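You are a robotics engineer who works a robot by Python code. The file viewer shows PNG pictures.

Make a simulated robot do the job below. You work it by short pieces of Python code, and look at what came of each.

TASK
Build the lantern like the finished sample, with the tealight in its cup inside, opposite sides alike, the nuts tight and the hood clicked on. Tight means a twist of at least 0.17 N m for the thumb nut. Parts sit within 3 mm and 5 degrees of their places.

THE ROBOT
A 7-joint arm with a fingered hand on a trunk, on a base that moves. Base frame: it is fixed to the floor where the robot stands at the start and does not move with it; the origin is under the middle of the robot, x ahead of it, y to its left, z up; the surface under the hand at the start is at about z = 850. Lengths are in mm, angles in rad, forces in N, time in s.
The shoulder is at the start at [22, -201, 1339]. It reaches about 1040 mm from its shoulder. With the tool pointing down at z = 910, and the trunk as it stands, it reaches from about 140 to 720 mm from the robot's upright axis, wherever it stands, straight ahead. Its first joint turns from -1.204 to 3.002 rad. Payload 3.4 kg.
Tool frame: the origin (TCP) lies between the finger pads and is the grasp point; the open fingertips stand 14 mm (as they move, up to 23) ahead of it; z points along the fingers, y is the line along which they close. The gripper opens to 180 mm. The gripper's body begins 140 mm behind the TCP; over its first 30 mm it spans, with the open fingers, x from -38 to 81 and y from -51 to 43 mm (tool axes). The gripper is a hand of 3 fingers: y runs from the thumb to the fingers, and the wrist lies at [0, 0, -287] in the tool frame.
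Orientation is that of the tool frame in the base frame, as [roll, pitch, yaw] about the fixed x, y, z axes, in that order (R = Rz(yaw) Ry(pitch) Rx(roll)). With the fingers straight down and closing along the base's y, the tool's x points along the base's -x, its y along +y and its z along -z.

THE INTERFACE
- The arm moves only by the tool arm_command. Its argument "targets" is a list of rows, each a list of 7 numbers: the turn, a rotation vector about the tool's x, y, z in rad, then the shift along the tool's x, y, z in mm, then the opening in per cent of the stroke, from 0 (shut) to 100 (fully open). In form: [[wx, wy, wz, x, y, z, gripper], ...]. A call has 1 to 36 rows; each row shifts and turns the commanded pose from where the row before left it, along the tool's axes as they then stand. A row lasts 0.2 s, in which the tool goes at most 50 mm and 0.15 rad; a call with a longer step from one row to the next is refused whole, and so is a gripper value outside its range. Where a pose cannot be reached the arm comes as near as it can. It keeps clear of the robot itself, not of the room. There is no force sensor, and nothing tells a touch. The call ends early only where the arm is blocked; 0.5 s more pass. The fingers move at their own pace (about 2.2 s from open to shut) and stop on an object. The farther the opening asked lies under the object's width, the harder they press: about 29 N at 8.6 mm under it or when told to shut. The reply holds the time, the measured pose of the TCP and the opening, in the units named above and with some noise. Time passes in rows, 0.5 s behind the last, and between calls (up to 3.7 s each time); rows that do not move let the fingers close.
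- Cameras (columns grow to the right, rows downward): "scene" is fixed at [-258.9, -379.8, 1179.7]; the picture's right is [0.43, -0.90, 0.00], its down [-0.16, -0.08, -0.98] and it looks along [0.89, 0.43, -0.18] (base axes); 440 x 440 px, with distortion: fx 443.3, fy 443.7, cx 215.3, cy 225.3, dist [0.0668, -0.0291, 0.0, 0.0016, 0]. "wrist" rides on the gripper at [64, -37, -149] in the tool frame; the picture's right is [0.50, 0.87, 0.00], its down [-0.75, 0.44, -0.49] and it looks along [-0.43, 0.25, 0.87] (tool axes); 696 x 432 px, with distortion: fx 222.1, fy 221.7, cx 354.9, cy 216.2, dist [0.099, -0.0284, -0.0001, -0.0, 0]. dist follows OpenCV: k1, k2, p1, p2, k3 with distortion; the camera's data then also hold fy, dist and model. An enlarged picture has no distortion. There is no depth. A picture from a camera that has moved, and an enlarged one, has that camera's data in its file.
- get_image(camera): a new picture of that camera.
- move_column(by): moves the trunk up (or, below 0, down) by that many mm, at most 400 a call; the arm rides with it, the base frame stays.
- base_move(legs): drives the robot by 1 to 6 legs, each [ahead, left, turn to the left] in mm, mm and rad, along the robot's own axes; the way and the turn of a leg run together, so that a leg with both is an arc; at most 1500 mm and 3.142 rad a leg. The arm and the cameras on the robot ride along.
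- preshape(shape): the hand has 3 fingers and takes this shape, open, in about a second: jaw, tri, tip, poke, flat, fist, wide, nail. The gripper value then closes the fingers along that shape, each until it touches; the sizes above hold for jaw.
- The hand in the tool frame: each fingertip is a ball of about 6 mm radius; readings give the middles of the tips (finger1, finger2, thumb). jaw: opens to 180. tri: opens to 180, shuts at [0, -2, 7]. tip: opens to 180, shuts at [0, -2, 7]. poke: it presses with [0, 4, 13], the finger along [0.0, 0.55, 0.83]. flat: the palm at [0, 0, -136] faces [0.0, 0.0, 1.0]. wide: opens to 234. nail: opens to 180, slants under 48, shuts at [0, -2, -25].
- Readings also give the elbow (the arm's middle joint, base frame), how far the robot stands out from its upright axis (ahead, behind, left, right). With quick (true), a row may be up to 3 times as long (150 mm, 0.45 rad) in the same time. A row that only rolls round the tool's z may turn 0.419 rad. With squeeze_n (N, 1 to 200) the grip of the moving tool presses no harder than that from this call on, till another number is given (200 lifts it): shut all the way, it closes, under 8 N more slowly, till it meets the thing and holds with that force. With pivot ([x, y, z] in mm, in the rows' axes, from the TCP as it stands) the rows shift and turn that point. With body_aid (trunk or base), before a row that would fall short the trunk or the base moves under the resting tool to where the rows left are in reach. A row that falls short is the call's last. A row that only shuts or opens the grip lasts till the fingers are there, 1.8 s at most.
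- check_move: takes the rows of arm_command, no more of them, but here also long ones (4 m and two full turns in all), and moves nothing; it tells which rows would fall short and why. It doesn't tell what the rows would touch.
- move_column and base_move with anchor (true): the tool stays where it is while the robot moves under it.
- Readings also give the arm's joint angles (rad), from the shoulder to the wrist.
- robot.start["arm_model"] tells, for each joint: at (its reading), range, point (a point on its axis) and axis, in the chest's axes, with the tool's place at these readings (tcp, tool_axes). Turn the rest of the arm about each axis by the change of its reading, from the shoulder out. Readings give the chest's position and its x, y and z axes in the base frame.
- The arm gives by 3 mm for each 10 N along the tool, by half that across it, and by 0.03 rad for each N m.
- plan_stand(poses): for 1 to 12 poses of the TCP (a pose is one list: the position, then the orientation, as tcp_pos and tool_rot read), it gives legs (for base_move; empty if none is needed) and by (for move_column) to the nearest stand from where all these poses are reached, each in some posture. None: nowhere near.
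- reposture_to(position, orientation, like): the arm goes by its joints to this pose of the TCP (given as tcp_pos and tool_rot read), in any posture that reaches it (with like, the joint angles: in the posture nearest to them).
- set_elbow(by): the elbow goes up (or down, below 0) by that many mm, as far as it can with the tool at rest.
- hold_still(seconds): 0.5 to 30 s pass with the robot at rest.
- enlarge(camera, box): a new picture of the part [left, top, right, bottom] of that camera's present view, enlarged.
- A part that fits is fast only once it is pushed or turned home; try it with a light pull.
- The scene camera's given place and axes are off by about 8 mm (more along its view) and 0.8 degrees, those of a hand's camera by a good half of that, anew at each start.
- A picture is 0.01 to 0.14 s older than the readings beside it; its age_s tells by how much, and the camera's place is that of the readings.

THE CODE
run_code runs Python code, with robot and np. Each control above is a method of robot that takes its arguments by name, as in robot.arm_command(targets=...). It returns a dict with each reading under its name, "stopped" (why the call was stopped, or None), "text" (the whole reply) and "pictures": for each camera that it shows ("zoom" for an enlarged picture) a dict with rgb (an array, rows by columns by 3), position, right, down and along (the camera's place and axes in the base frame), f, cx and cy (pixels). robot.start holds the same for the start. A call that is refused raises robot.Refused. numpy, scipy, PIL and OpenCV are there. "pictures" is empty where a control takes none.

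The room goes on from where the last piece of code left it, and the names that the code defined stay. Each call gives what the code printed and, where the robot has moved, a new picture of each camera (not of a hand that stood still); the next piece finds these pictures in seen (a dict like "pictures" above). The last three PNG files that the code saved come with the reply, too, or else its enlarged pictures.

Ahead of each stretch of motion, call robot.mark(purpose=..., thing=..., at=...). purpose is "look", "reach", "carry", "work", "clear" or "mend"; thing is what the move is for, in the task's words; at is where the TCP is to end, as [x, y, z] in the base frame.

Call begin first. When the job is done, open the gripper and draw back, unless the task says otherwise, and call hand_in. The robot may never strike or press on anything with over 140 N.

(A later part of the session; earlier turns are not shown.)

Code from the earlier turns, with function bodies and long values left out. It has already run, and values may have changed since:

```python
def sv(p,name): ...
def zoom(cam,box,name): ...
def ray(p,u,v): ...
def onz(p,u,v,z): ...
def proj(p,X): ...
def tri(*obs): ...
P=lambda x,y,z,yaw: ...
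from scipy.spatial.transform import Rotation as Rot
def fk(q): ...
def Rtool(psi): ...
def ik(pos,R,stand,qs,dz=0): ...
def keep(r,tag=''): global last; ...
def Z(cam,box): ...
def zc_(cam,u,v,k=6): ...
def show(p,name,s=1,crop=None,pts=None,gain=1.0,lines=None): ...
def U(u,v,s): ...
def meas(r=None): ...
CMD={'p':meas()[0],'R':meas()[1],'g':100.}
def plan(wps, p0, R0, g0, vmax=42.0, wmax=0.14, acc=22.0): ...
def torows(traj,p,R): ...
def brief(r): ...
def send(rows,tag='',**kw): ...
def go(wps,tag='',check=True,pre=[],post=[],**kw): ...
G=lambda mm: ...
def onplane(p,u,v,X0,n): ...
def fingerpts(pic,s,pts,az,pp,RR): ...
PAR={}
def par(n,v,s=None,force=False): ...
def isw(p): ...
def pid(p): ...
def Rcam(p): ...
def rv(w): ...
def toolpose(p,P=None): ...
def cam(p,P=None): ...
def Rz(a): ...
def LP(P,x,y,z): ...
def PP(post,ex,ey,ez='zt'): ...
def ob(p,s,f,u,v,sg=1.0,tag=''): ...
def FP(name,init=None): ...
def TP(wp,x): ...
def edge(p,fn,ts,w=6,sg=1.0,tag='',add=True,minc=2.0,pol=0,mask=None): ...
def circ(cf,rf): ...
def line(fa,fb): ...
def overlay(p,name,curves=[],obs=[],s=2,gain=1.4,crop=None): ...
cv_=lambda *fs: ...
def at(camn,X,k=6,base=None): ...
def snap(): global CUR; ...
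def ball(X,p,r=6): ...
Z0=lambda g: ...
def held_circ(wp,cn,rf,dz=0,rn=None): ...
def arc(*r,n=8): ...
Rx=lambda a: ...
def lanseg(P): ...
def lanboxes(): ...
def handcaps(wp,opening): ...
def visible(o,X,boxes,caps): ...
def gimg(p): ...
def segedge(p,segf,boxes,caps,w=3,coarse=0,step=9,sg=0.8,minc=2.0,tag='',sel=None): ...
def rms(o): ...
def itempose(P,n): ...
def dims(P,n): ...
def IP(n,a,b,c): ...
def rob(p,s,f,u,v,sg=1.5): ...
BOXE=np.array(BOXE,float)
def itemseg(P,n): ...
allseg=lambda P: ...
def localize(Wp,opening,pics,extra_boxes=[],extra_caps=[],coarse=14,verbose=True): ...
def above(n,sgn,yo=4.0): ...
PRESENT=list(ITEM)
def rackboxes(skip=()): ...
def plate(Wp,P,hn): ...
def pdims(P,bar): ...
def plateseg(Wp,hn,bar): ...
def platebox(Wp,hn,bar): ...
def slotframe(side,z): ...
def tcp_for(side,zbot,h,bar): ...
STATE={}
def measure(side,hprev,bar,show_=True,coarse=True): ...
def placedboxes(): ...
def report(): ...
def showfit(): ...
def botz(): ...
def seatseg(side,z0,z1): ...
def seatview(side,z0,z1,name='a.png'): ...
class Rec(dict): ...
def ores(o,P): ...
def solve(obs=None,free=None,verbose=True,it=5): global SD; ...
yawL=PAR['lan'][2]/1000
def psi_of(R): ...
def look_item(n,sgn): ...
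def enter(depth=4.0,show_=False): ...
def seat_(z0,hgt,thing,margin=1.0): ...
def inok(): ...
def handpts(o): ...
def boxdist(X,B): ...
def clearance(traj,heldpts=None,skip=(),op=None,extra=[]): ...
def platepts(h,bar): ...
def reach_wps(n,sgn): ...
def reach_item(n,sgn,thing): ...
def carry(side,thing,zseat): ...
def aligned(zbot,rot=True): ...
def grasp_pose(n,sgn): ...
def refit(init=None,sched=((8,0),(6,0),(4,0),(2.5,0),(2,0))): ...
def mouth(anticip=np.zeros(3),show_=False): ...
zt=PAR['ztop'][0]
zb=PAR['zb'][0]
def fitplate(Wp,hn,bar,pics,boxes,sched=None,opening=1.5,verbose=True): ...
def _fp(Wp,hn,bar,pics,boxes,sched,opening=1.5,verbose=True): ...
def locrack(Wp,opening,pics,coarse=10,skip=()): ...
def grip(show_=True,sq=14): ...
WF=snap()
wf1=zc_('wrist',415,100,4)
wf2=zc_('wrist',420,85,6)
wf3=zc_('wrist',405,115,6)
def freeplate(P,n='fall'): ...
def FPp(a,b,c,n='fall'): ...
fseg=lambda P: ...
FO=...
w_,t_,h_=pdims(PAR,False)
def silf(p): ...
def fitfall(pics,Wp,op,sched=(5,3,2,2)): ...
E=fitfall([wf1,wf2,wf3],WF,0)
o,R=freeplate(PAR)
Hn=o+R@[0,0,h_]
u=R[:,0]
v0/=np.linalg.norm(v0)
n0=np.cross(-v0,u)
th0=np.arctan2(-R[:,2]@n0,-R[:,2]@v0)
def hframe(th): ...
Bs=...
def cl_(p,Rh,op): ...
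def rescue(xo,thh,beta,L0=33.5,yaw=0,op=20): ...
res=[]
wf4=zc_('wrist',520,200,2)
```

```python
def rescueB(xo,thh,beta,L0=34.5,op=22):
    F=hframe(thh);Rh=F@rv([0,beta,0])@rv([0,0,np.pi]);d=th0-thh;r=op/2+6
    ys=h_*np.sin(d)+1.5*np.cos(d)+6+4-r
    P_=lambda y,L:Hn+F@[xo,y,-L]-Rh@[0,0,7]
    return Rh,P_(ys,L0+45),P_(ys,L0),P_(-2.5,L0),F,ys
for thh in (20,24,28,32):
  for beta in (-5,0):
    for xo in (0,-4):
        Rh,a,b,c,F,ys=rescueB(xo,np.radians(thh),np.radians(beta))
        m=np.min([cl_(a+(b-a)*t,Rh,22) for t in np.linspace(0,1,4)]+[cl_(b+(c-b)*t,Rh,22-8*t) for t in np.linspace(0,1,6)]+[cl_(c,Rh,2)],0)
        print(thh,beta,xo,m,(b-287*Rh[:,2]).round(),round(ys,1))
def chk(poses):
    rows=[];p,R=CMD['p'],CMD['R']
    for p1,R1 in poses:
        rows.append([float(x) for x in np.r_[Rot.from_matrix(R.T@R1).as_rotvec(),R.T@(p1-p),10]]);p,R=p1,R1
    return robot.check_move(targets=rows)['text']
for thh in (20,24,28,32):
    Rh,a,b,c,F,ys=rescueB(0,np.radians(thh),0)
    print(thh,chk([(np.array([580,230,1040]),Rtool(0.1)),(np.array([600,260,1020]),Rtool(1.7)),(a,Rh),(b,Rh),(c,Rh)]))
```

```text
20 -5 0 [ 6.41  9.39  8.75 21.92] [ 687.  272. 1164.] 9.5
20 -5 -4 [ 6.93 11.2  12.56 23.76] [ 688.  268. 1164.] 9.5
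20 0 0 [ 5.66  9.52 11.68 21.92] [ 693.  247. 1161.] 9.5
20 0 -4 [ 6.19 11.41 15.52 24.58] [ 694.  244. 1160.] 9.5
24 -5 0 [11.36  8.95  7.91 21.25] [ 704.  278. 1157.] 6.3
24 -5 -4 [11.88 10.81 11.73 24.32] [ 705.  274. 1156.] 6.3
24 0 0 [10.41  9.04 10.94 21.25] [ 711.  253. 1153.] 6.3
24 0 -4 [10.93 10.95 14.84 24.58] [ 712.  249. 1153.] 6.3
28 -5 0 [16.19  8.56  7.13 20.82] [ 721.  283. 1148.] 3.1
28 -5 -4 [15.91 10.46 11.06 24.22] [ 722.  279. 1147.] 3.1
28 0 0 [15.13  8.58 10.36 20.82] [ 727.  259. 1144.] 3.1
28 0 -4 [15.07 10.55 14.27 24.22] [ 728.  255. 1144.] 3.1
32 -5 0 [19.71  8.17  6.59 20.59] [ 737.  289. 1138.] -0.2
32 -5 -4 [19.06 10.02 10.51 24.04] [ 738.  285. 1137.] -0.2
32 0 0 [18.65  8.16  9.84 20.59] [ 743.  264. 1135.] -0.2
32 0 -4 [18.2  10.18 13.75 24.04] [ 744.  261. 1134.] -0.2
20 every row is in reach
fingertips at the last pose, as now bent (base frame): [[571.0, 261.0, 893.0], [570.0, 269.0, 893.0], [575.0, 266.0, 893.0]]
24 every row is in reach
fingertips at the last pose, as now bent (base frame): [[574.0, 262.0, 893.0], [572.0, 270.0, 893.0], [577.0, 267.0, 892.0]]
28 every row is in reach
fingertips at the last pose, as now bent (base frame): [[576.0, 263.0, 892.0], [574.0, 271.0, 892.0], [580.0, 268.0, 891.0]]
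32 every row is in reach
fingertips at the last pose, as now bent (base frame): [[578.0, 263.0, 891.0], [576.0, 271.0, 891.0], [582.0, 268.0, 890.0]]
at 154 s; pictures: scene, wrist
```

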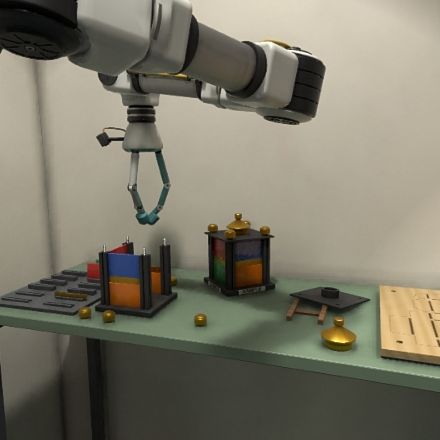

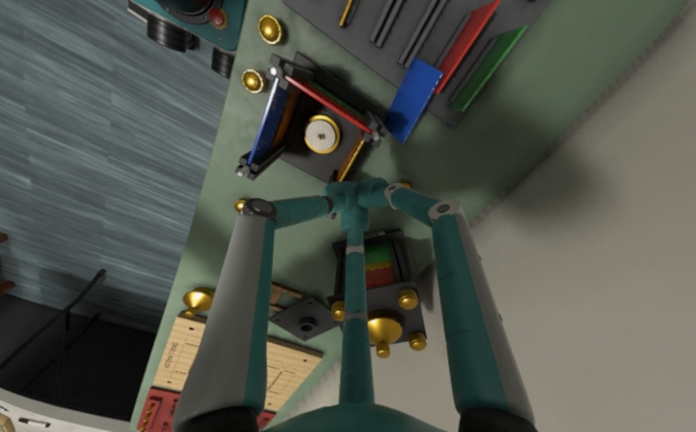

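```python
Rh,a,b,c,F,ys=rescueB(-1,np.radians(24),0)
robot.mark(purpose='mend',thing='blue pane',at=c.round(1).tolist())
hov=b-Rh[:,2]*24+[1.5,1.3,-0.8];p=CMD['p'].copy()
Rm=Rtool(0.2);dr=Rot.from_matrix(Rm.T@Rh).as_rotvec();print(dr)
wps=[dict(p=(590,222,1040),R=Rm,g=G(22),r=30),dict(p=hov-Rh[:,2]*95,R=Rm@rv(0.85*dr),r=30),dict(p=hov-Rh[:,2]*40,R=Rh,r=5),dict(p=hov,v=14)]
tr=plan(wps,CMD['p'],CMD['R'],0);cl=clearance(tr);print(len(tr),cl);assert min(cl)>6
go(wps,'hover fallen')
WG=snap();o,R=freeplate(PAR)
wg=[at('wrist',o+R@[0,0,20],3),at('wrist',o+R@[-28,0,20],5),at('wrist',o+R@[28,0,20],5)]
EG=locrack(WG,22,[wg[0],at('wrist',itempose(PAR,'greenR')[0],3)],skip=('redR',))
overlay(wg[0],'a.png',list(fseg(PAR))+list(itemseg(PAR,'redR'))+list(itemseg(PAR,'greenR')),s=1.5);overlay(wg[1],'b.png',list(fseg(PAR)),s=1.5)
```

```text
[-0.46  0.21 -1.62]
29 [45, 44, 42, 40, 39, 38, 37, 37, 37, 36, 36, 36, 36, 36, 37, 38, 40, 42, 45, 48, 51, 55, 58, 58, 44, 32, 24, 14, 9]
t 159.8 tcp [597.9 269.3 918.2] err [-0.91  1.6   2.72] rot err mrad [-0.98  0.49  0.2 ] open 21.4 stopped None q [1.258, 0.288, -1.388, 1.206, 1.674, -1.698, -2.304]
loc [-0.37  0.21  0.73  1.42  0.29  1.46] [(34, 0.88), (24, 0.84), (168, 0.52), (51, 0.38), (143, 0.51), (40, 0.45)]
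at 160 s; pictures: scene, wrist, a.png, b.png
```

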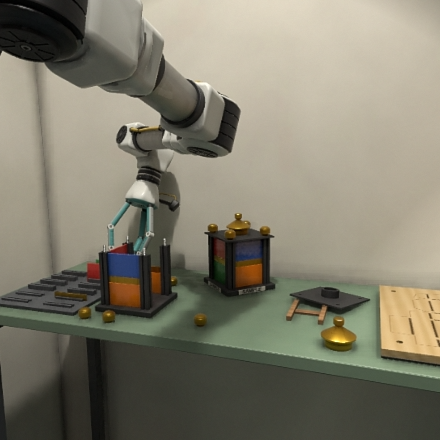

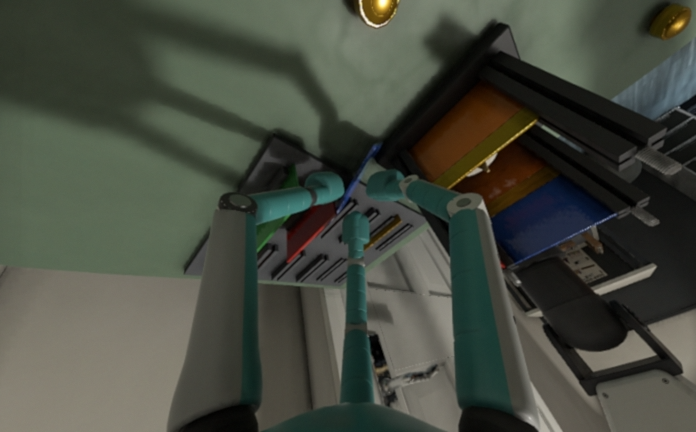

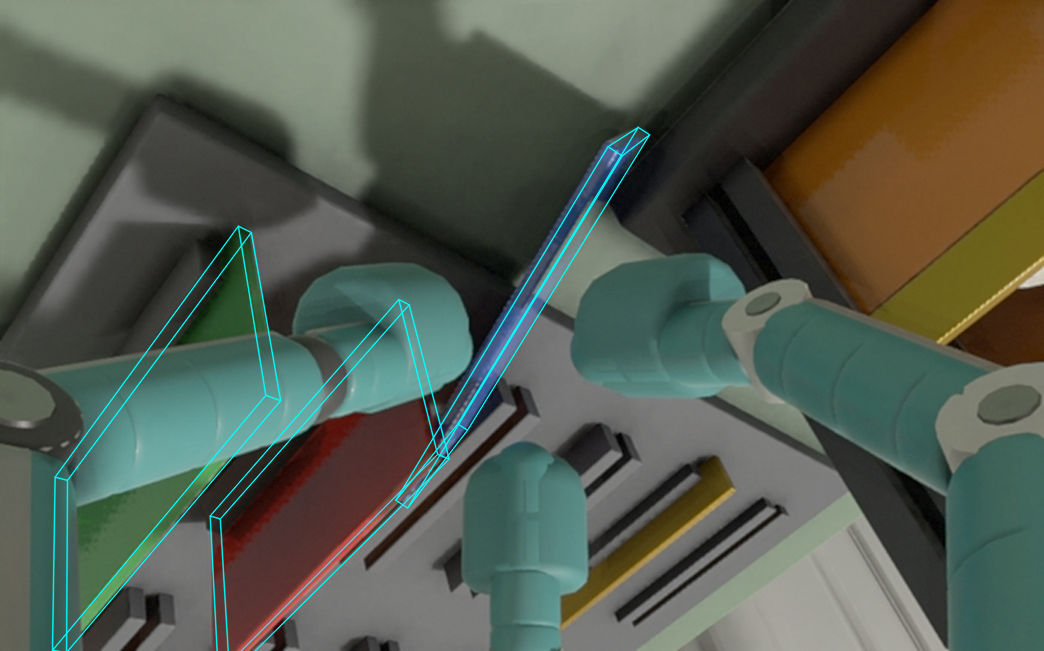

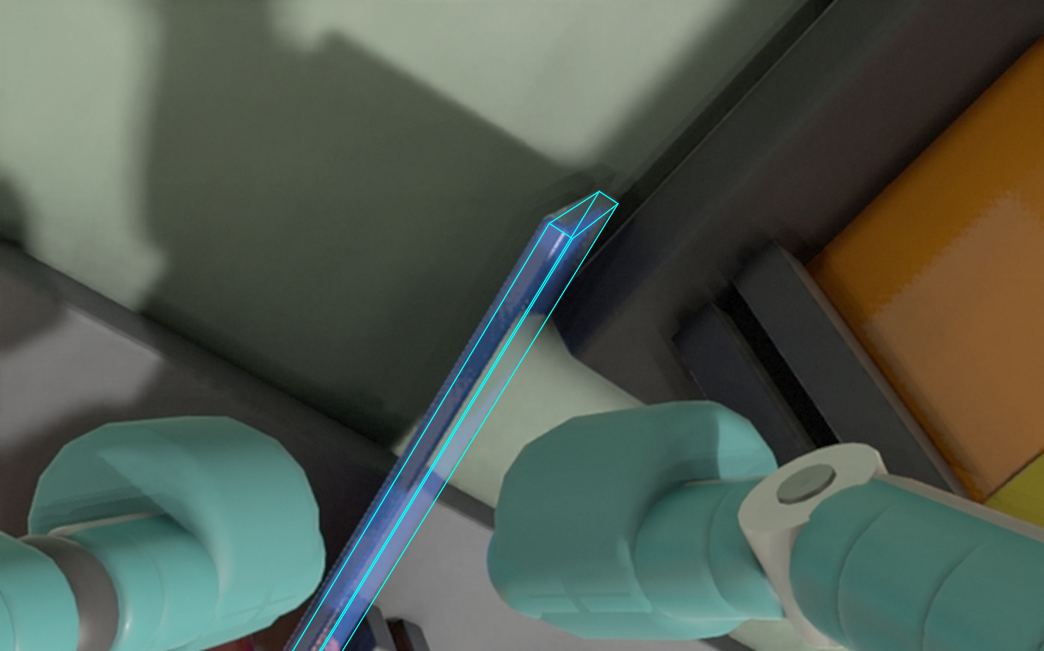

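```python
for w in (5,3,2):
    E=[e for e in [segedge(p,fseg,lanboxes()+placedboxes()+rackboxes(),handcaps(WF,0),w,0,sg=1.0,sel=silf(p)) for p in (wf1,wf2,wf3)]+[segedge(p,fseg,lanboxes()+placedboxes()+rackboxes(),handcaps(WG,22),w,0,sg=1.0,sel=silf(p)) for p in wg] if e];solve(E,['fall'],False,it=8)
print(PAR['fall'],[rms(e) for e in E])
o,R=freeplate(PAR);Hn=o+R@[0,0,h_];u=R[:,0];v0=np.array([0,0,1.])-u*u[2];v0/=np.linalg.norm(v0);n0=np.cross(-v0,u);th0=np.arctan2(-R[:,2]@n0,-R[:,2]@v0);print(Hn,u,np.degrees(th0))
Rh2,a,b,c,F,ys=rescueB(-0.5,np.radians(24),0,L0=33.5)
pt,Rt=toolpose(WG);err=pt-CMD['p'];print('err',err,'rot',Rot.from_matrix(Rt.T@Rh2).as_rotvec()*1000,'top edge in tool',Rt.T@(o-pt))
wps=[dict(p=b-Rh2[:,2]*17-err,R=Rh2,v=6,r=3),dict(p=b-err,v=8,r=2),dict(p=c-err,g=G(14),v=3)]
print(clearance(plan(wps,CMD['p'],CMD['R'],CMD['g'])))
r=go(wps,'rescue grip',post=[Z0(0)],squeeze_n=22);f=np.array(r['fingertips']);print(f,'gap',f[:2,1].mean()-f[2,1])
WH=snap();wh=[at('wrist',c,3),at('wrist',c+F@[-28,0,12],5),at('wrist',c+F@[28,0,12],5)]
EG=locrack(WH,2,[wh[0],at('wrist',itempose(PAR,'greenR')[0],3)],skip=('redR',))
hn='h_'+pid(WH);par(hn,[0,-2.3,-7,0,0,0],[3,2,3,100,60,40],force=True)
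E=fitplate(WH,hn,False,wh,lanboxes()+rackboxes())
overlay(wh[0],'a.png',list(plateseg(WH,hn,False)(PAR)),E,s=1.5,gain=1.6);overlay(wh[1],'b.png',list(plateseg(WH,hn,False)(PAR)),E,s=1.5,gain=1.6)
```

```text
[ 593.83  270.15  895.6   692.6   119.1  -182.75] [(47, 0.32), (33, 0.39), (31, 0.46), (26, 0.26), (25, 0.26), (20, 0.3)]
[563.2  269.17 859.35] [-0.23  0.96  0.17] 39.20155450579434
err [-2.03  0.07  1.71] rot [ 0.72 -3.29  3.02] top edge in tool [ 0.65 -6.77 20.83]
[8, 7, 7, 9, 11, 13, 12]
t 162.7 tcp [579.4 266.4 894.9] err [-1.26  0.71 -0.12] rot err mrad [-1.65  1.34  1.2 ] open 2.0 stopped None q [1.215, 0.316, -1.395, 1.276, 1.649, -1.665, -2.271]
[[ 2.9  4.1  6.5]
 [-4.   4.2  6.2]
 [ 0.3 -5.4  5.9]] gap 9.55
loc [-0.07  1.52  0.69  0.58  0.3  -1.37] [(26, 0.74), (9, 0.22), (146, 0.56), (38, 0.4), (107, 0.39), (27, 0.3)]
held [-1.09 -0.85 -7.11  6.41 -5.1   8.61] score 65 [(29, 0.23), (21, 0.36), (22, 0.26)]
at 163 s; pictures: scene, wrist, a.png, b.png
```

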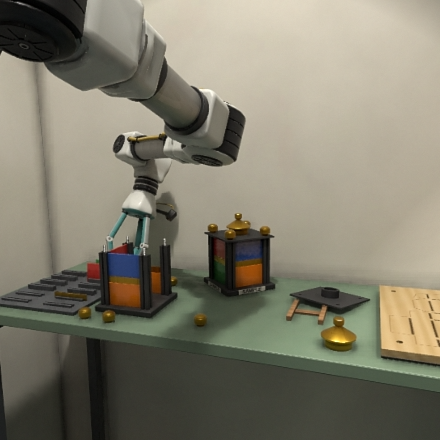

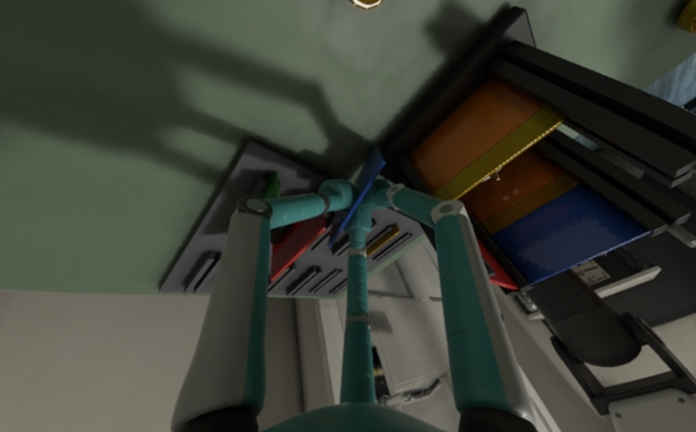

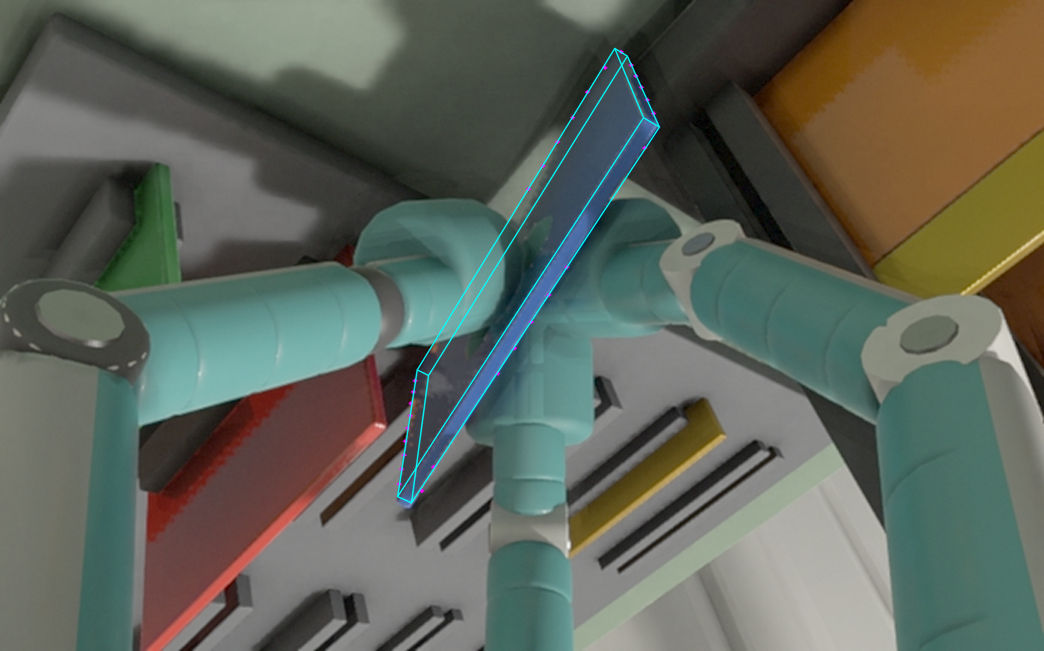

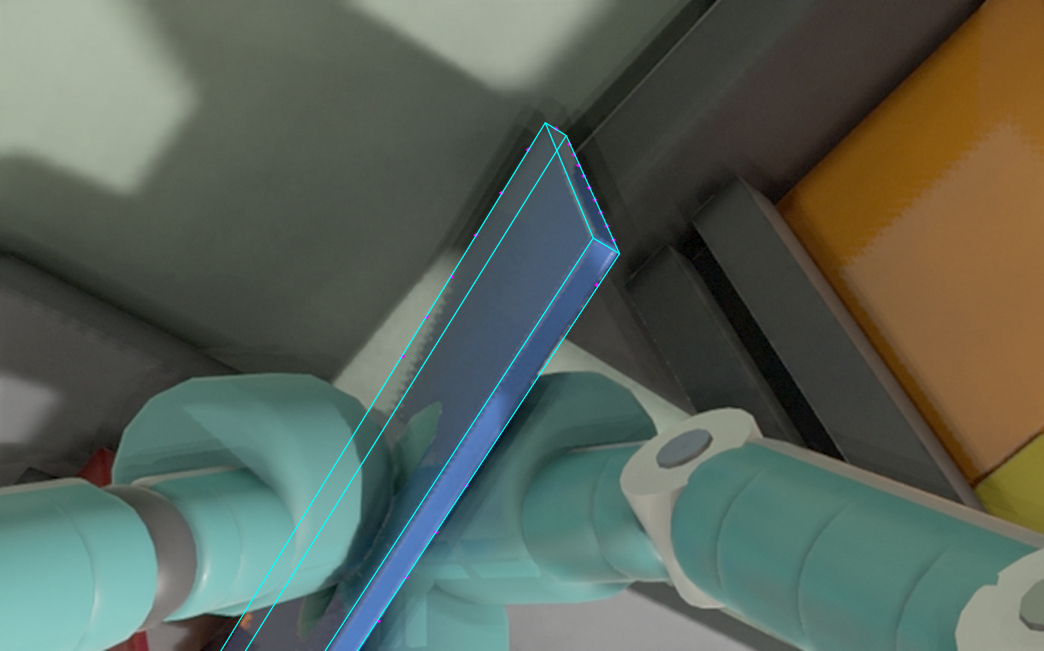

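```python
STATE.update(h=PAR[hn].copy(),bar=False,item='blueR');h=STATE['h'].copy();h[3:]=0
pT,RT=tcp_for('far',997,h,False);pT=pT+[1.0,0.3,-1.0];p=CMD['p'].copy()
Rm=Rtool(0.6);dr=Rot.from_matrix(CMD['R'].T@Rm).as_rotvec()
wps=[dict(p=p+[3,0,18],v=10,r=4),dict(p=p+[20,0,75],r=20),dict(p=(612,250,1050),R=CMD['R']@rv(0.45*dr),r=20),dict(p=(600,232,1064),R=Rm,r=20),dict(p=pT+[0,0,24],R=RT,r=8),dict(p=pT,v=12)]
tr=plan(wps,CMD['p'],CMD['R'],0,wmax=0.148);cl=clearance(tr,platepts(h,False));print(len(tr),cl)
```

```text
30 [9, 11, 17, 17, 30, 31, 31, 34, 37, 37, 36, 36, 35, 34, 33, 32, 31, 31, 31, 30, 30, 30, 29, 29, 29, 28, 27, 25, 13, 5]
at 163 s; pictures: none, as the robot has not moved
```

```python
robot.mark(purpose='mend',thing='blue pane',at=tcp_for('far',zb+62,h,False)[0].round(1).tolist())
r=go(wps,'carry rescued');print(r['fingertips'])
measure('far',STATE['h']+[0,0,-0.5,0,0,0],False)
```

```text
t 169.5 tcp [ 557.5  181.7 1038. ] err [-0.29  0.73  1.64] rot err mrad [2.81 1.91 3.46] open 2.3 stopped None q [1.384, 0.698, -1.381, 2.084, 1.471, -1.7, 1.454]
[[2.7, 5.2, 5.8], [-4.0, 4.2, 6.2], [0.1, -5.1, 6.4]]
loc [-1.08  1.48 -0.33 -0.08  1.91 -0.06] [(112, 0.35), (126, 0.57), (44, 0.29), (93, 0.34)]
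held [-0.43 -1.39 -7.    7.4  18.34  0.14] score 37 [(17, 0.62), (13, 0.46), (19, 0.5)]
tool err [-1.11  0.73  1.99] [3.83 1.9  3.13]
corner A [  2.72  -1.07 -22.34] corner B [  2.74  -0.83 -20.5 ] rot [ 8.92 22.34 -2.99]
at 170 s; pictures: scene, wrist, a.png, b.png, c.png
```

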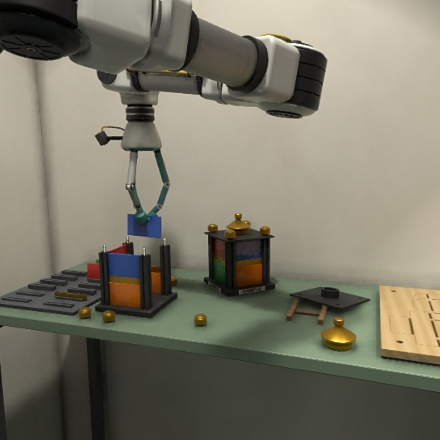

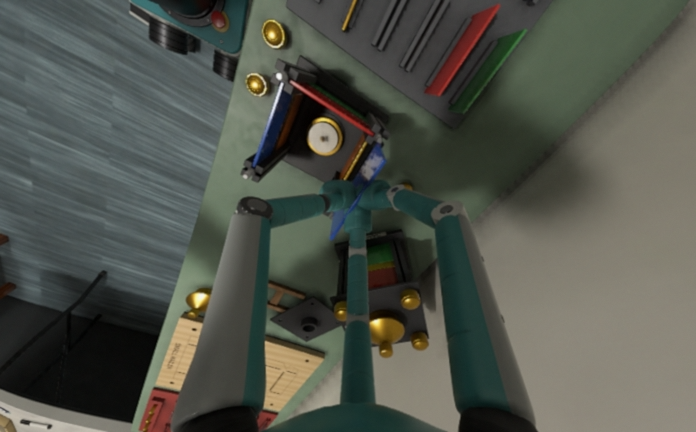

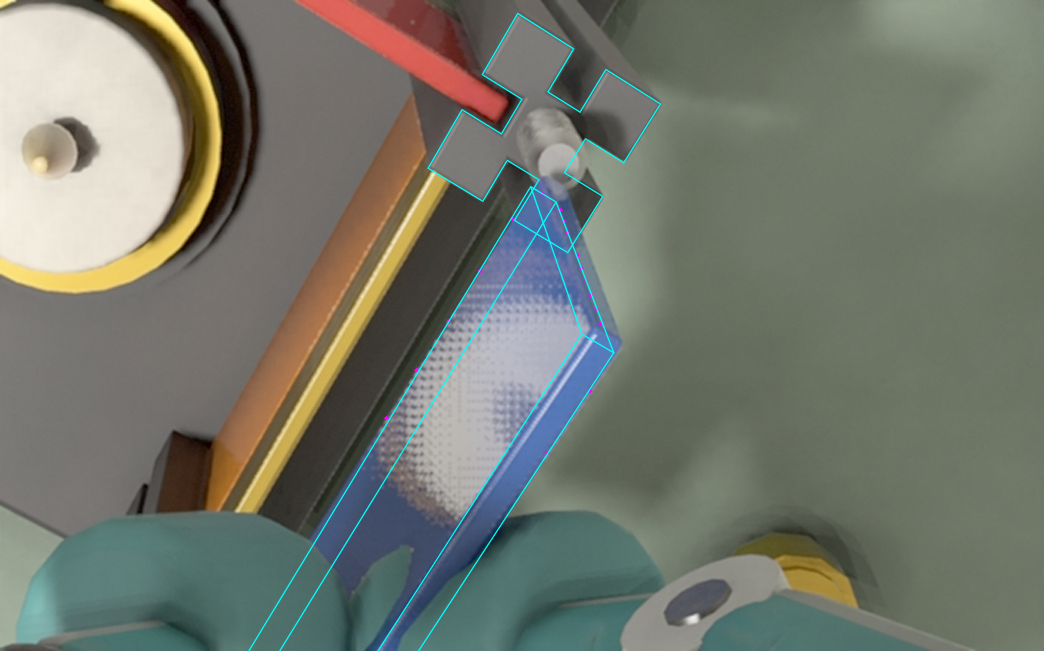

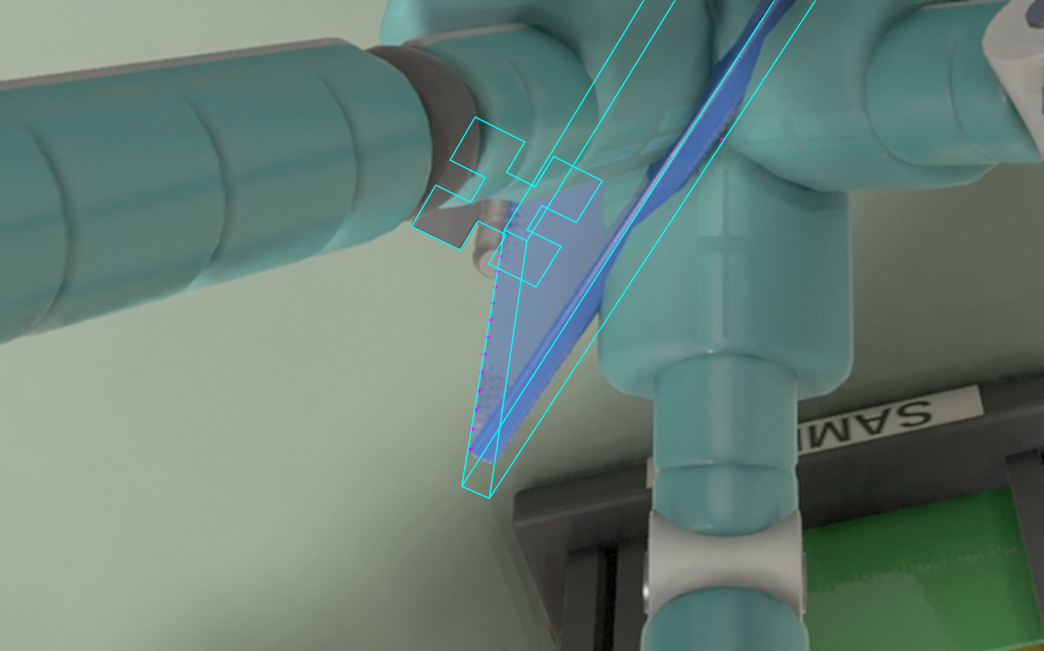

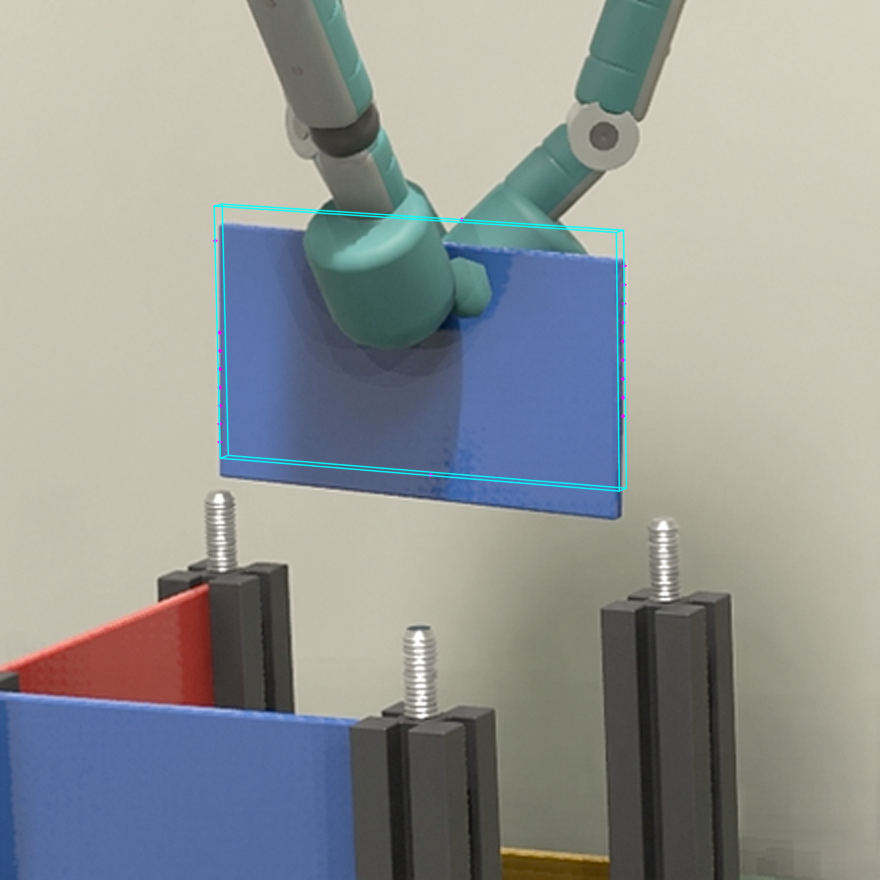

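```python
refit([0.5,-1.4,-2.6,0,42,0],sched=((8,0),(6,0),(4,0),(2.5,0),(2,0)));h1=PAR[STATE['hn']].copy()
measure('far',h1,False)
```

```text
held [-0.32 -0.66 -2.42 16.19 36.72 16.8 ] score 73 [(21, 0.27), (15, 0.21), (44, 0.25)]
tool err [-1.11  0.73  1.99] [3.83 1.9  3.13]
corner A [  3.7   -0.05 -18.54] corner B [  3.77  -1.21 -15.2 ] rot [17.76 40.69 13.67]
loc [-1.09  1.48 -0.32  0.01  1.84 -0.06] [(112, 0.36), (124, 0.53), (40, 0.36), (91, 0.35)]
held [-0.35 -0.6  -2.27 17.1  36.78 16.68] score 75 [(21, 0.16), (15, 0.09), (44, 0.18)]
tool err [-1.12  0.73  2.01] [3.92 1.84 3.12]
corner A [  3.67  -0.04 -18.41] corner B [  3.75  -1.19 -15.06] rot [18.6  40.84 13.55]
at 170 s; pictures: a.png, b.png, c.png
```

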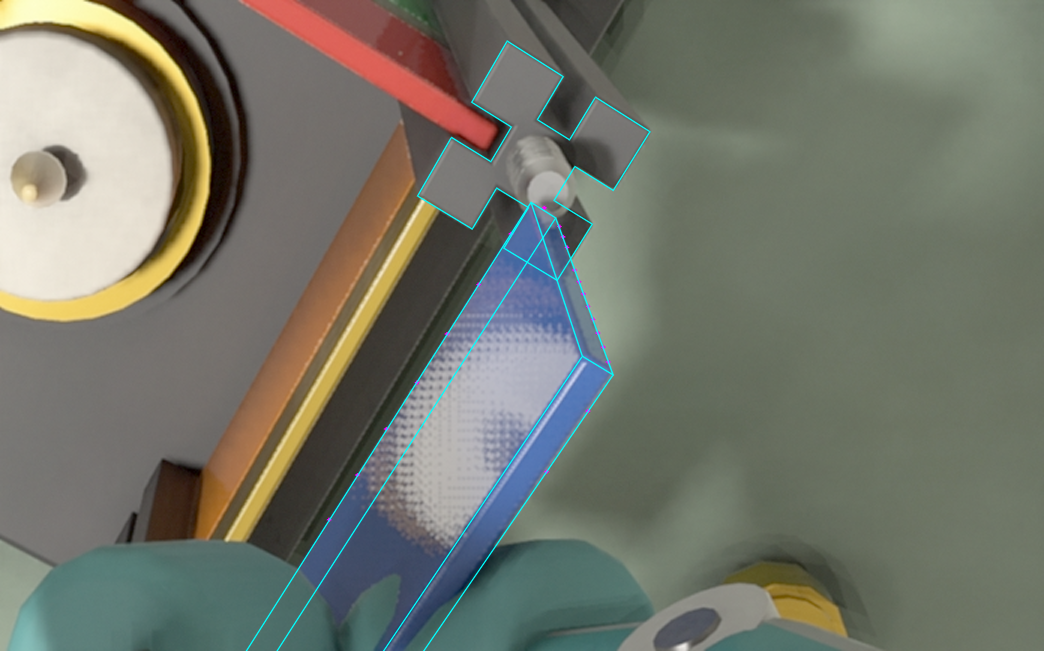

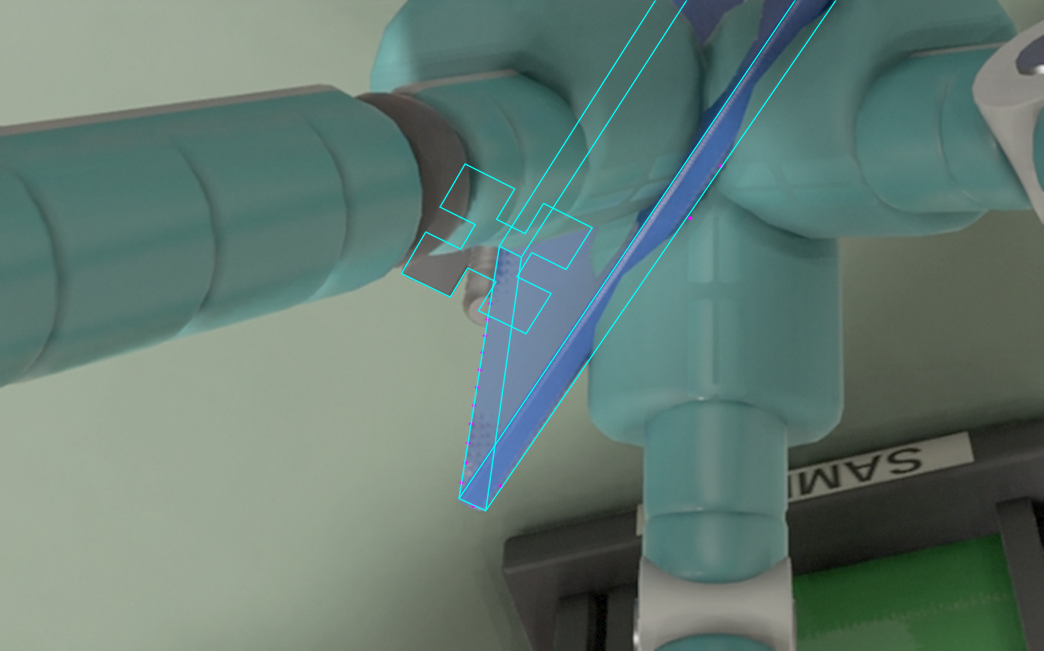

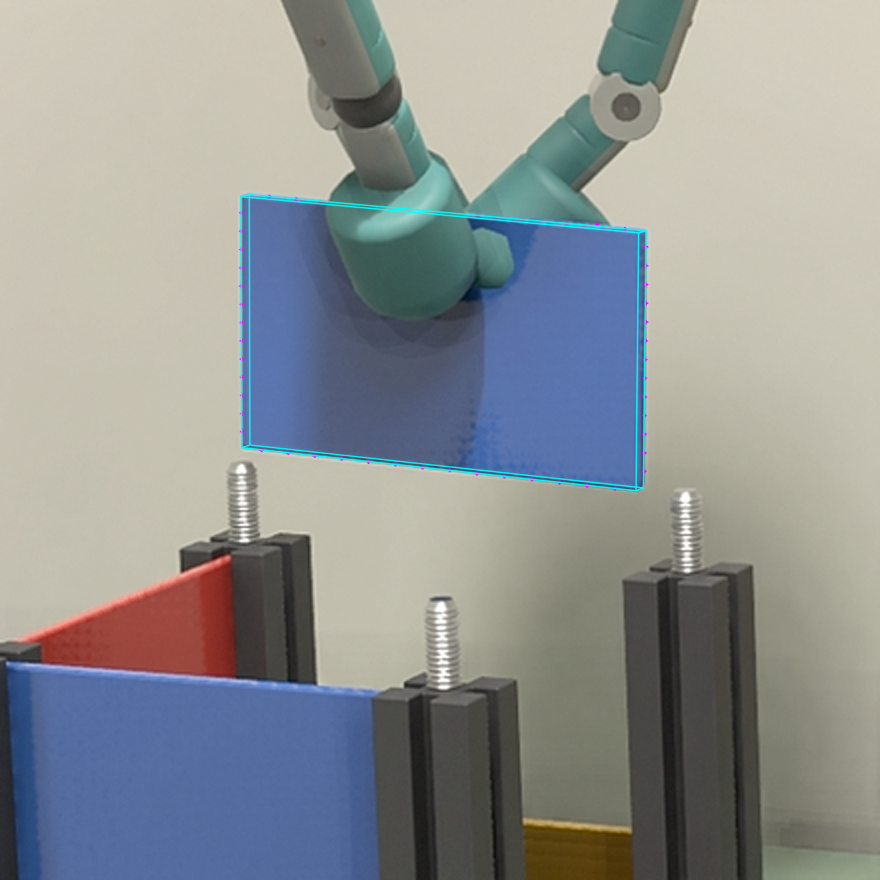

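```python
p1,R1=aligned(botz()-0.3);p2_,_=aligned(zt+3.5)
go([dict(p=p1,R=R1,v=4,r=1),dict(p=p2_,v=7)],'mouth');print(last['fingertips'])
measure('far',PAR[STATE['hn']],False)
```

```text
t 170.9 tcp [ 558.2  180.2 1024.5] err [0.25 1.07 1.33] rot err mrad [-2.38  2.47 -1.92] open 2.3 stopped None q [1.374, 0.675, -1.414, 2.08, 1.426, -1.716, 1.463]
[[2.7, 5.2, 5.8], [-4.0, 4.2, 6.2], [0.1, -5.1, 6.4]]
loc [-0.32 -0.09 -0.45 -0.55  1.23 -0.68] [(114, 0.36), (140, 0.54), (33, 0.3), (112, 0.37)]
held [-0.38 -0.62 -2.17 16.5  36.22 18.07] score 69 [(19, 0.35), (15, 0.25), (41, 0.19)]
tool err [-0.48  1.3   0.77] [ 0.24  2.43 -1.13]
corner A [ 0.29  0.9  -1.99] corner B [ 0.29  0.43 -2.33] rot [ 4.17 -4.1   5.71]
at 171 s; pictures: scene, wrist, a.png, b.png, c.png
```

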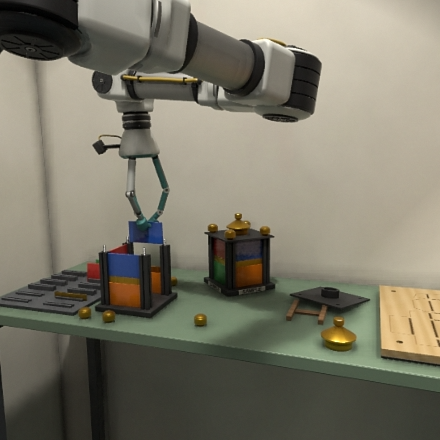

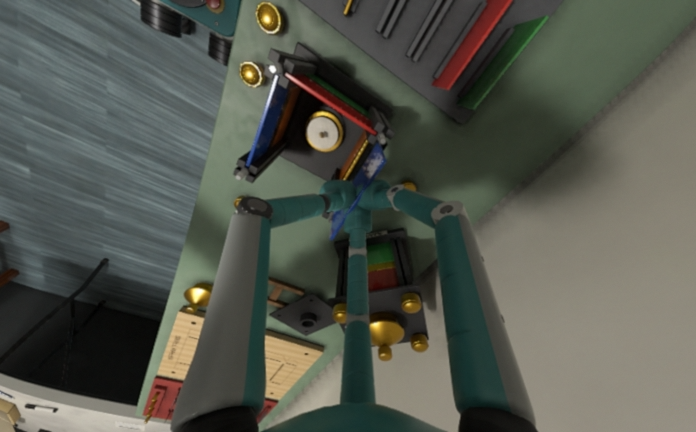

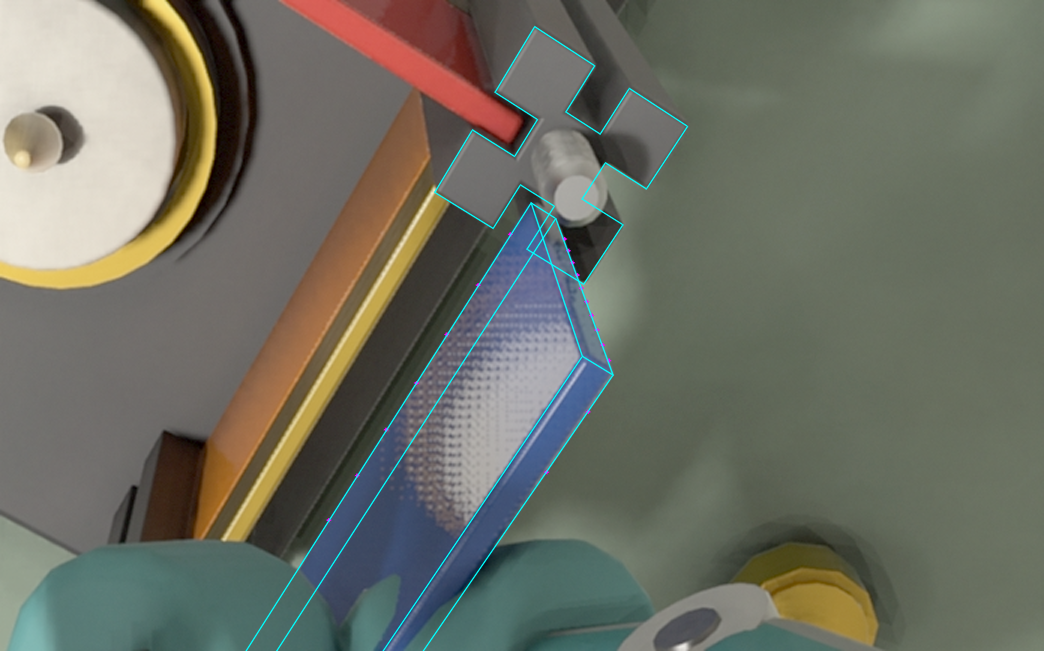

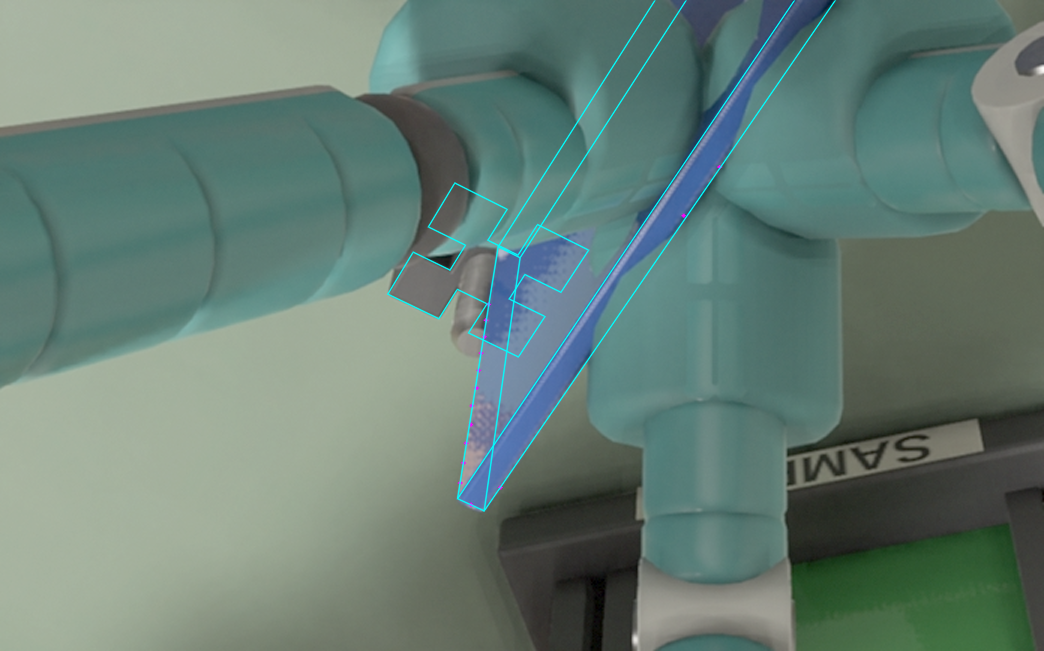

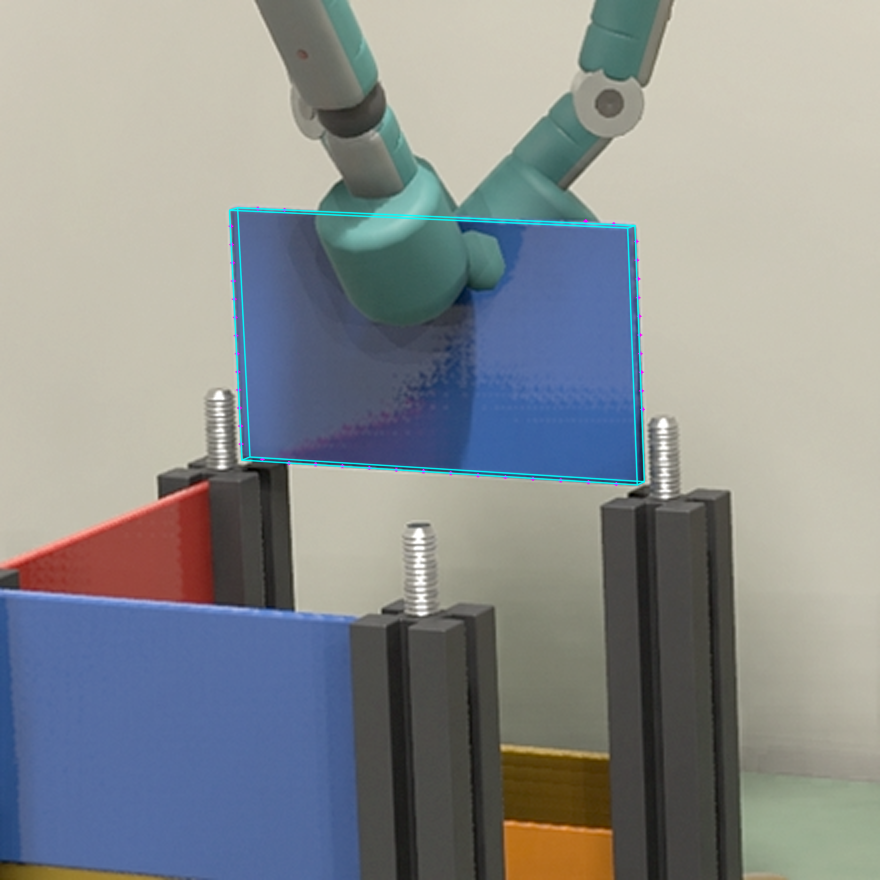

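```python
enter(4.5)
assert inok()
seat_(zb+62,48,'blue pane',0.8)
```

```text
t 172.1 tcp [ 558.1  179.8 1019.2] err [0.78 1.03 2.69] rot err mrad [ 2.71  2.08 -1.87] open 2.6 stopped None q [1.365, 0.677, -1.419, 2.082, 1.414, -1.709, 1.461]
loc [-0.39  0.69  0.06 -0.28  0.53 -1.26] [(117, 0.35), (142, 0.51), (32, 0.32), (112, 0.37)]
held [ 0.11 -0.55 -2.54 21.72  5.3  15.01] score 65 [(18, 0.34), (15, 0.28), (39, 0.3)]
tool err [-0.11  1.71  2.93] [ 1.31  0.89 -0.59]
corner A [-0.59  0.4   3.36] corner B [-0.54  0.21  0.55] rot [  7.59 -34.17   2.43]
shift in hand [  0.48   0.08  -0.37   5.21 -30.92  -3.06]
Traceback (most recent call last):
  File "code91", line 2, in <module>
    assert inok()
           ~~~~^^
AssertionError
at 172 s; pictures: scene, wrist, a.png, b.png
```

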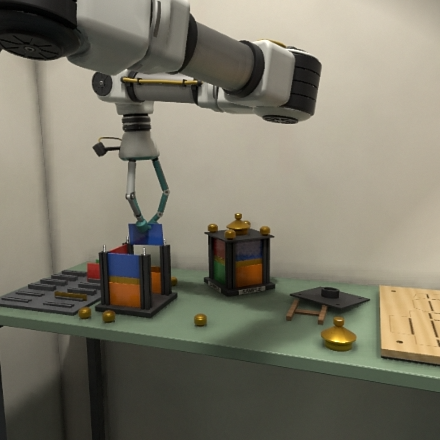

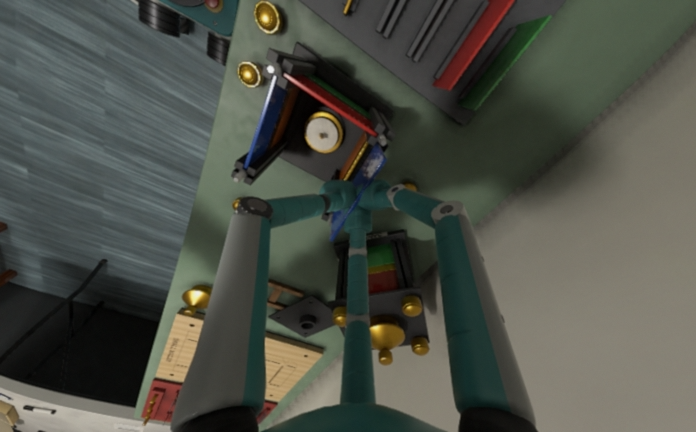

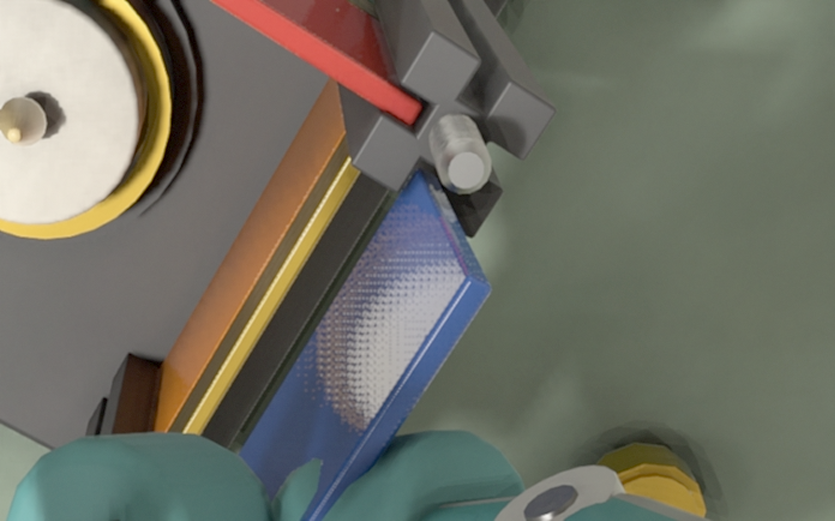

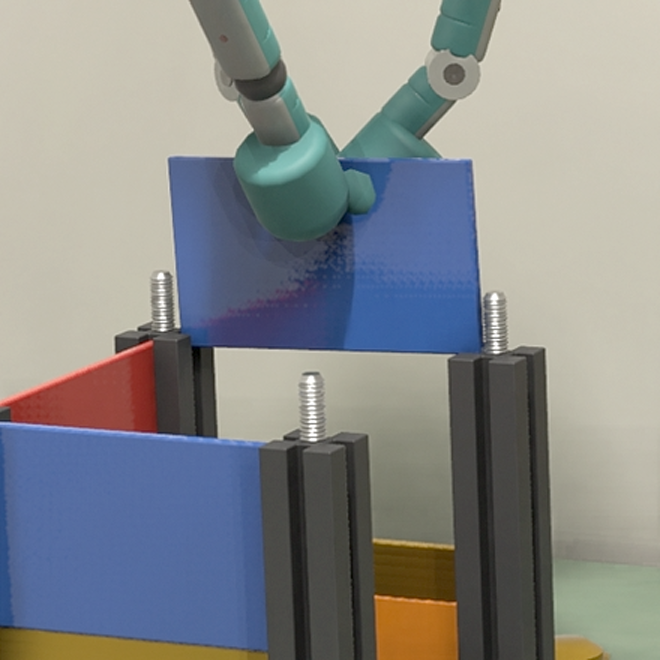

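```python
c_,Rs=slotframe('far',zt);p=CMD['p'].copy()
d=Rs@np.array([0.7,-0.45,0])
go([dict(p=p+[0,0,3.4],v=3,r=0.5),dict(p=p+[0,0,3.4]+d,v=2)],'ease')
measure('far',PAR[STATE['hn']],False)
```

```text
t 173.0 tcp [ 555.   178.9 1020.8] err [-1.8  -0.52  0.89] rot err mrad [-2.26  1.48  0.12] open 2.6 stopped None q [1.367, 0.679, -1.415, 2.086, 1.419, -1.712, 1.464]
loc [-0.55  0.25  0.63 -1.64 -0.04 -0.34] [(116, 0.35), (140, 0.46), (30, 0.25), (113, 0.38)]
held [-0.29 -0.56 -2.38 20.13 35.14 14.7 ] score 67 [(20, 0.35), (15, 0.49), (39, 0.07)]
tool err [-0.77 -0.01  0.88] [ 0.24  2.47 -1.23]
corner A [-0.54 -0.89  1.  ] corner B [-0.53 -1.1   0.57] rot [ 7.89 -5.22  2.52]
at 173 s; pictures: scene, wrist, a.png, b.png, c.png
```

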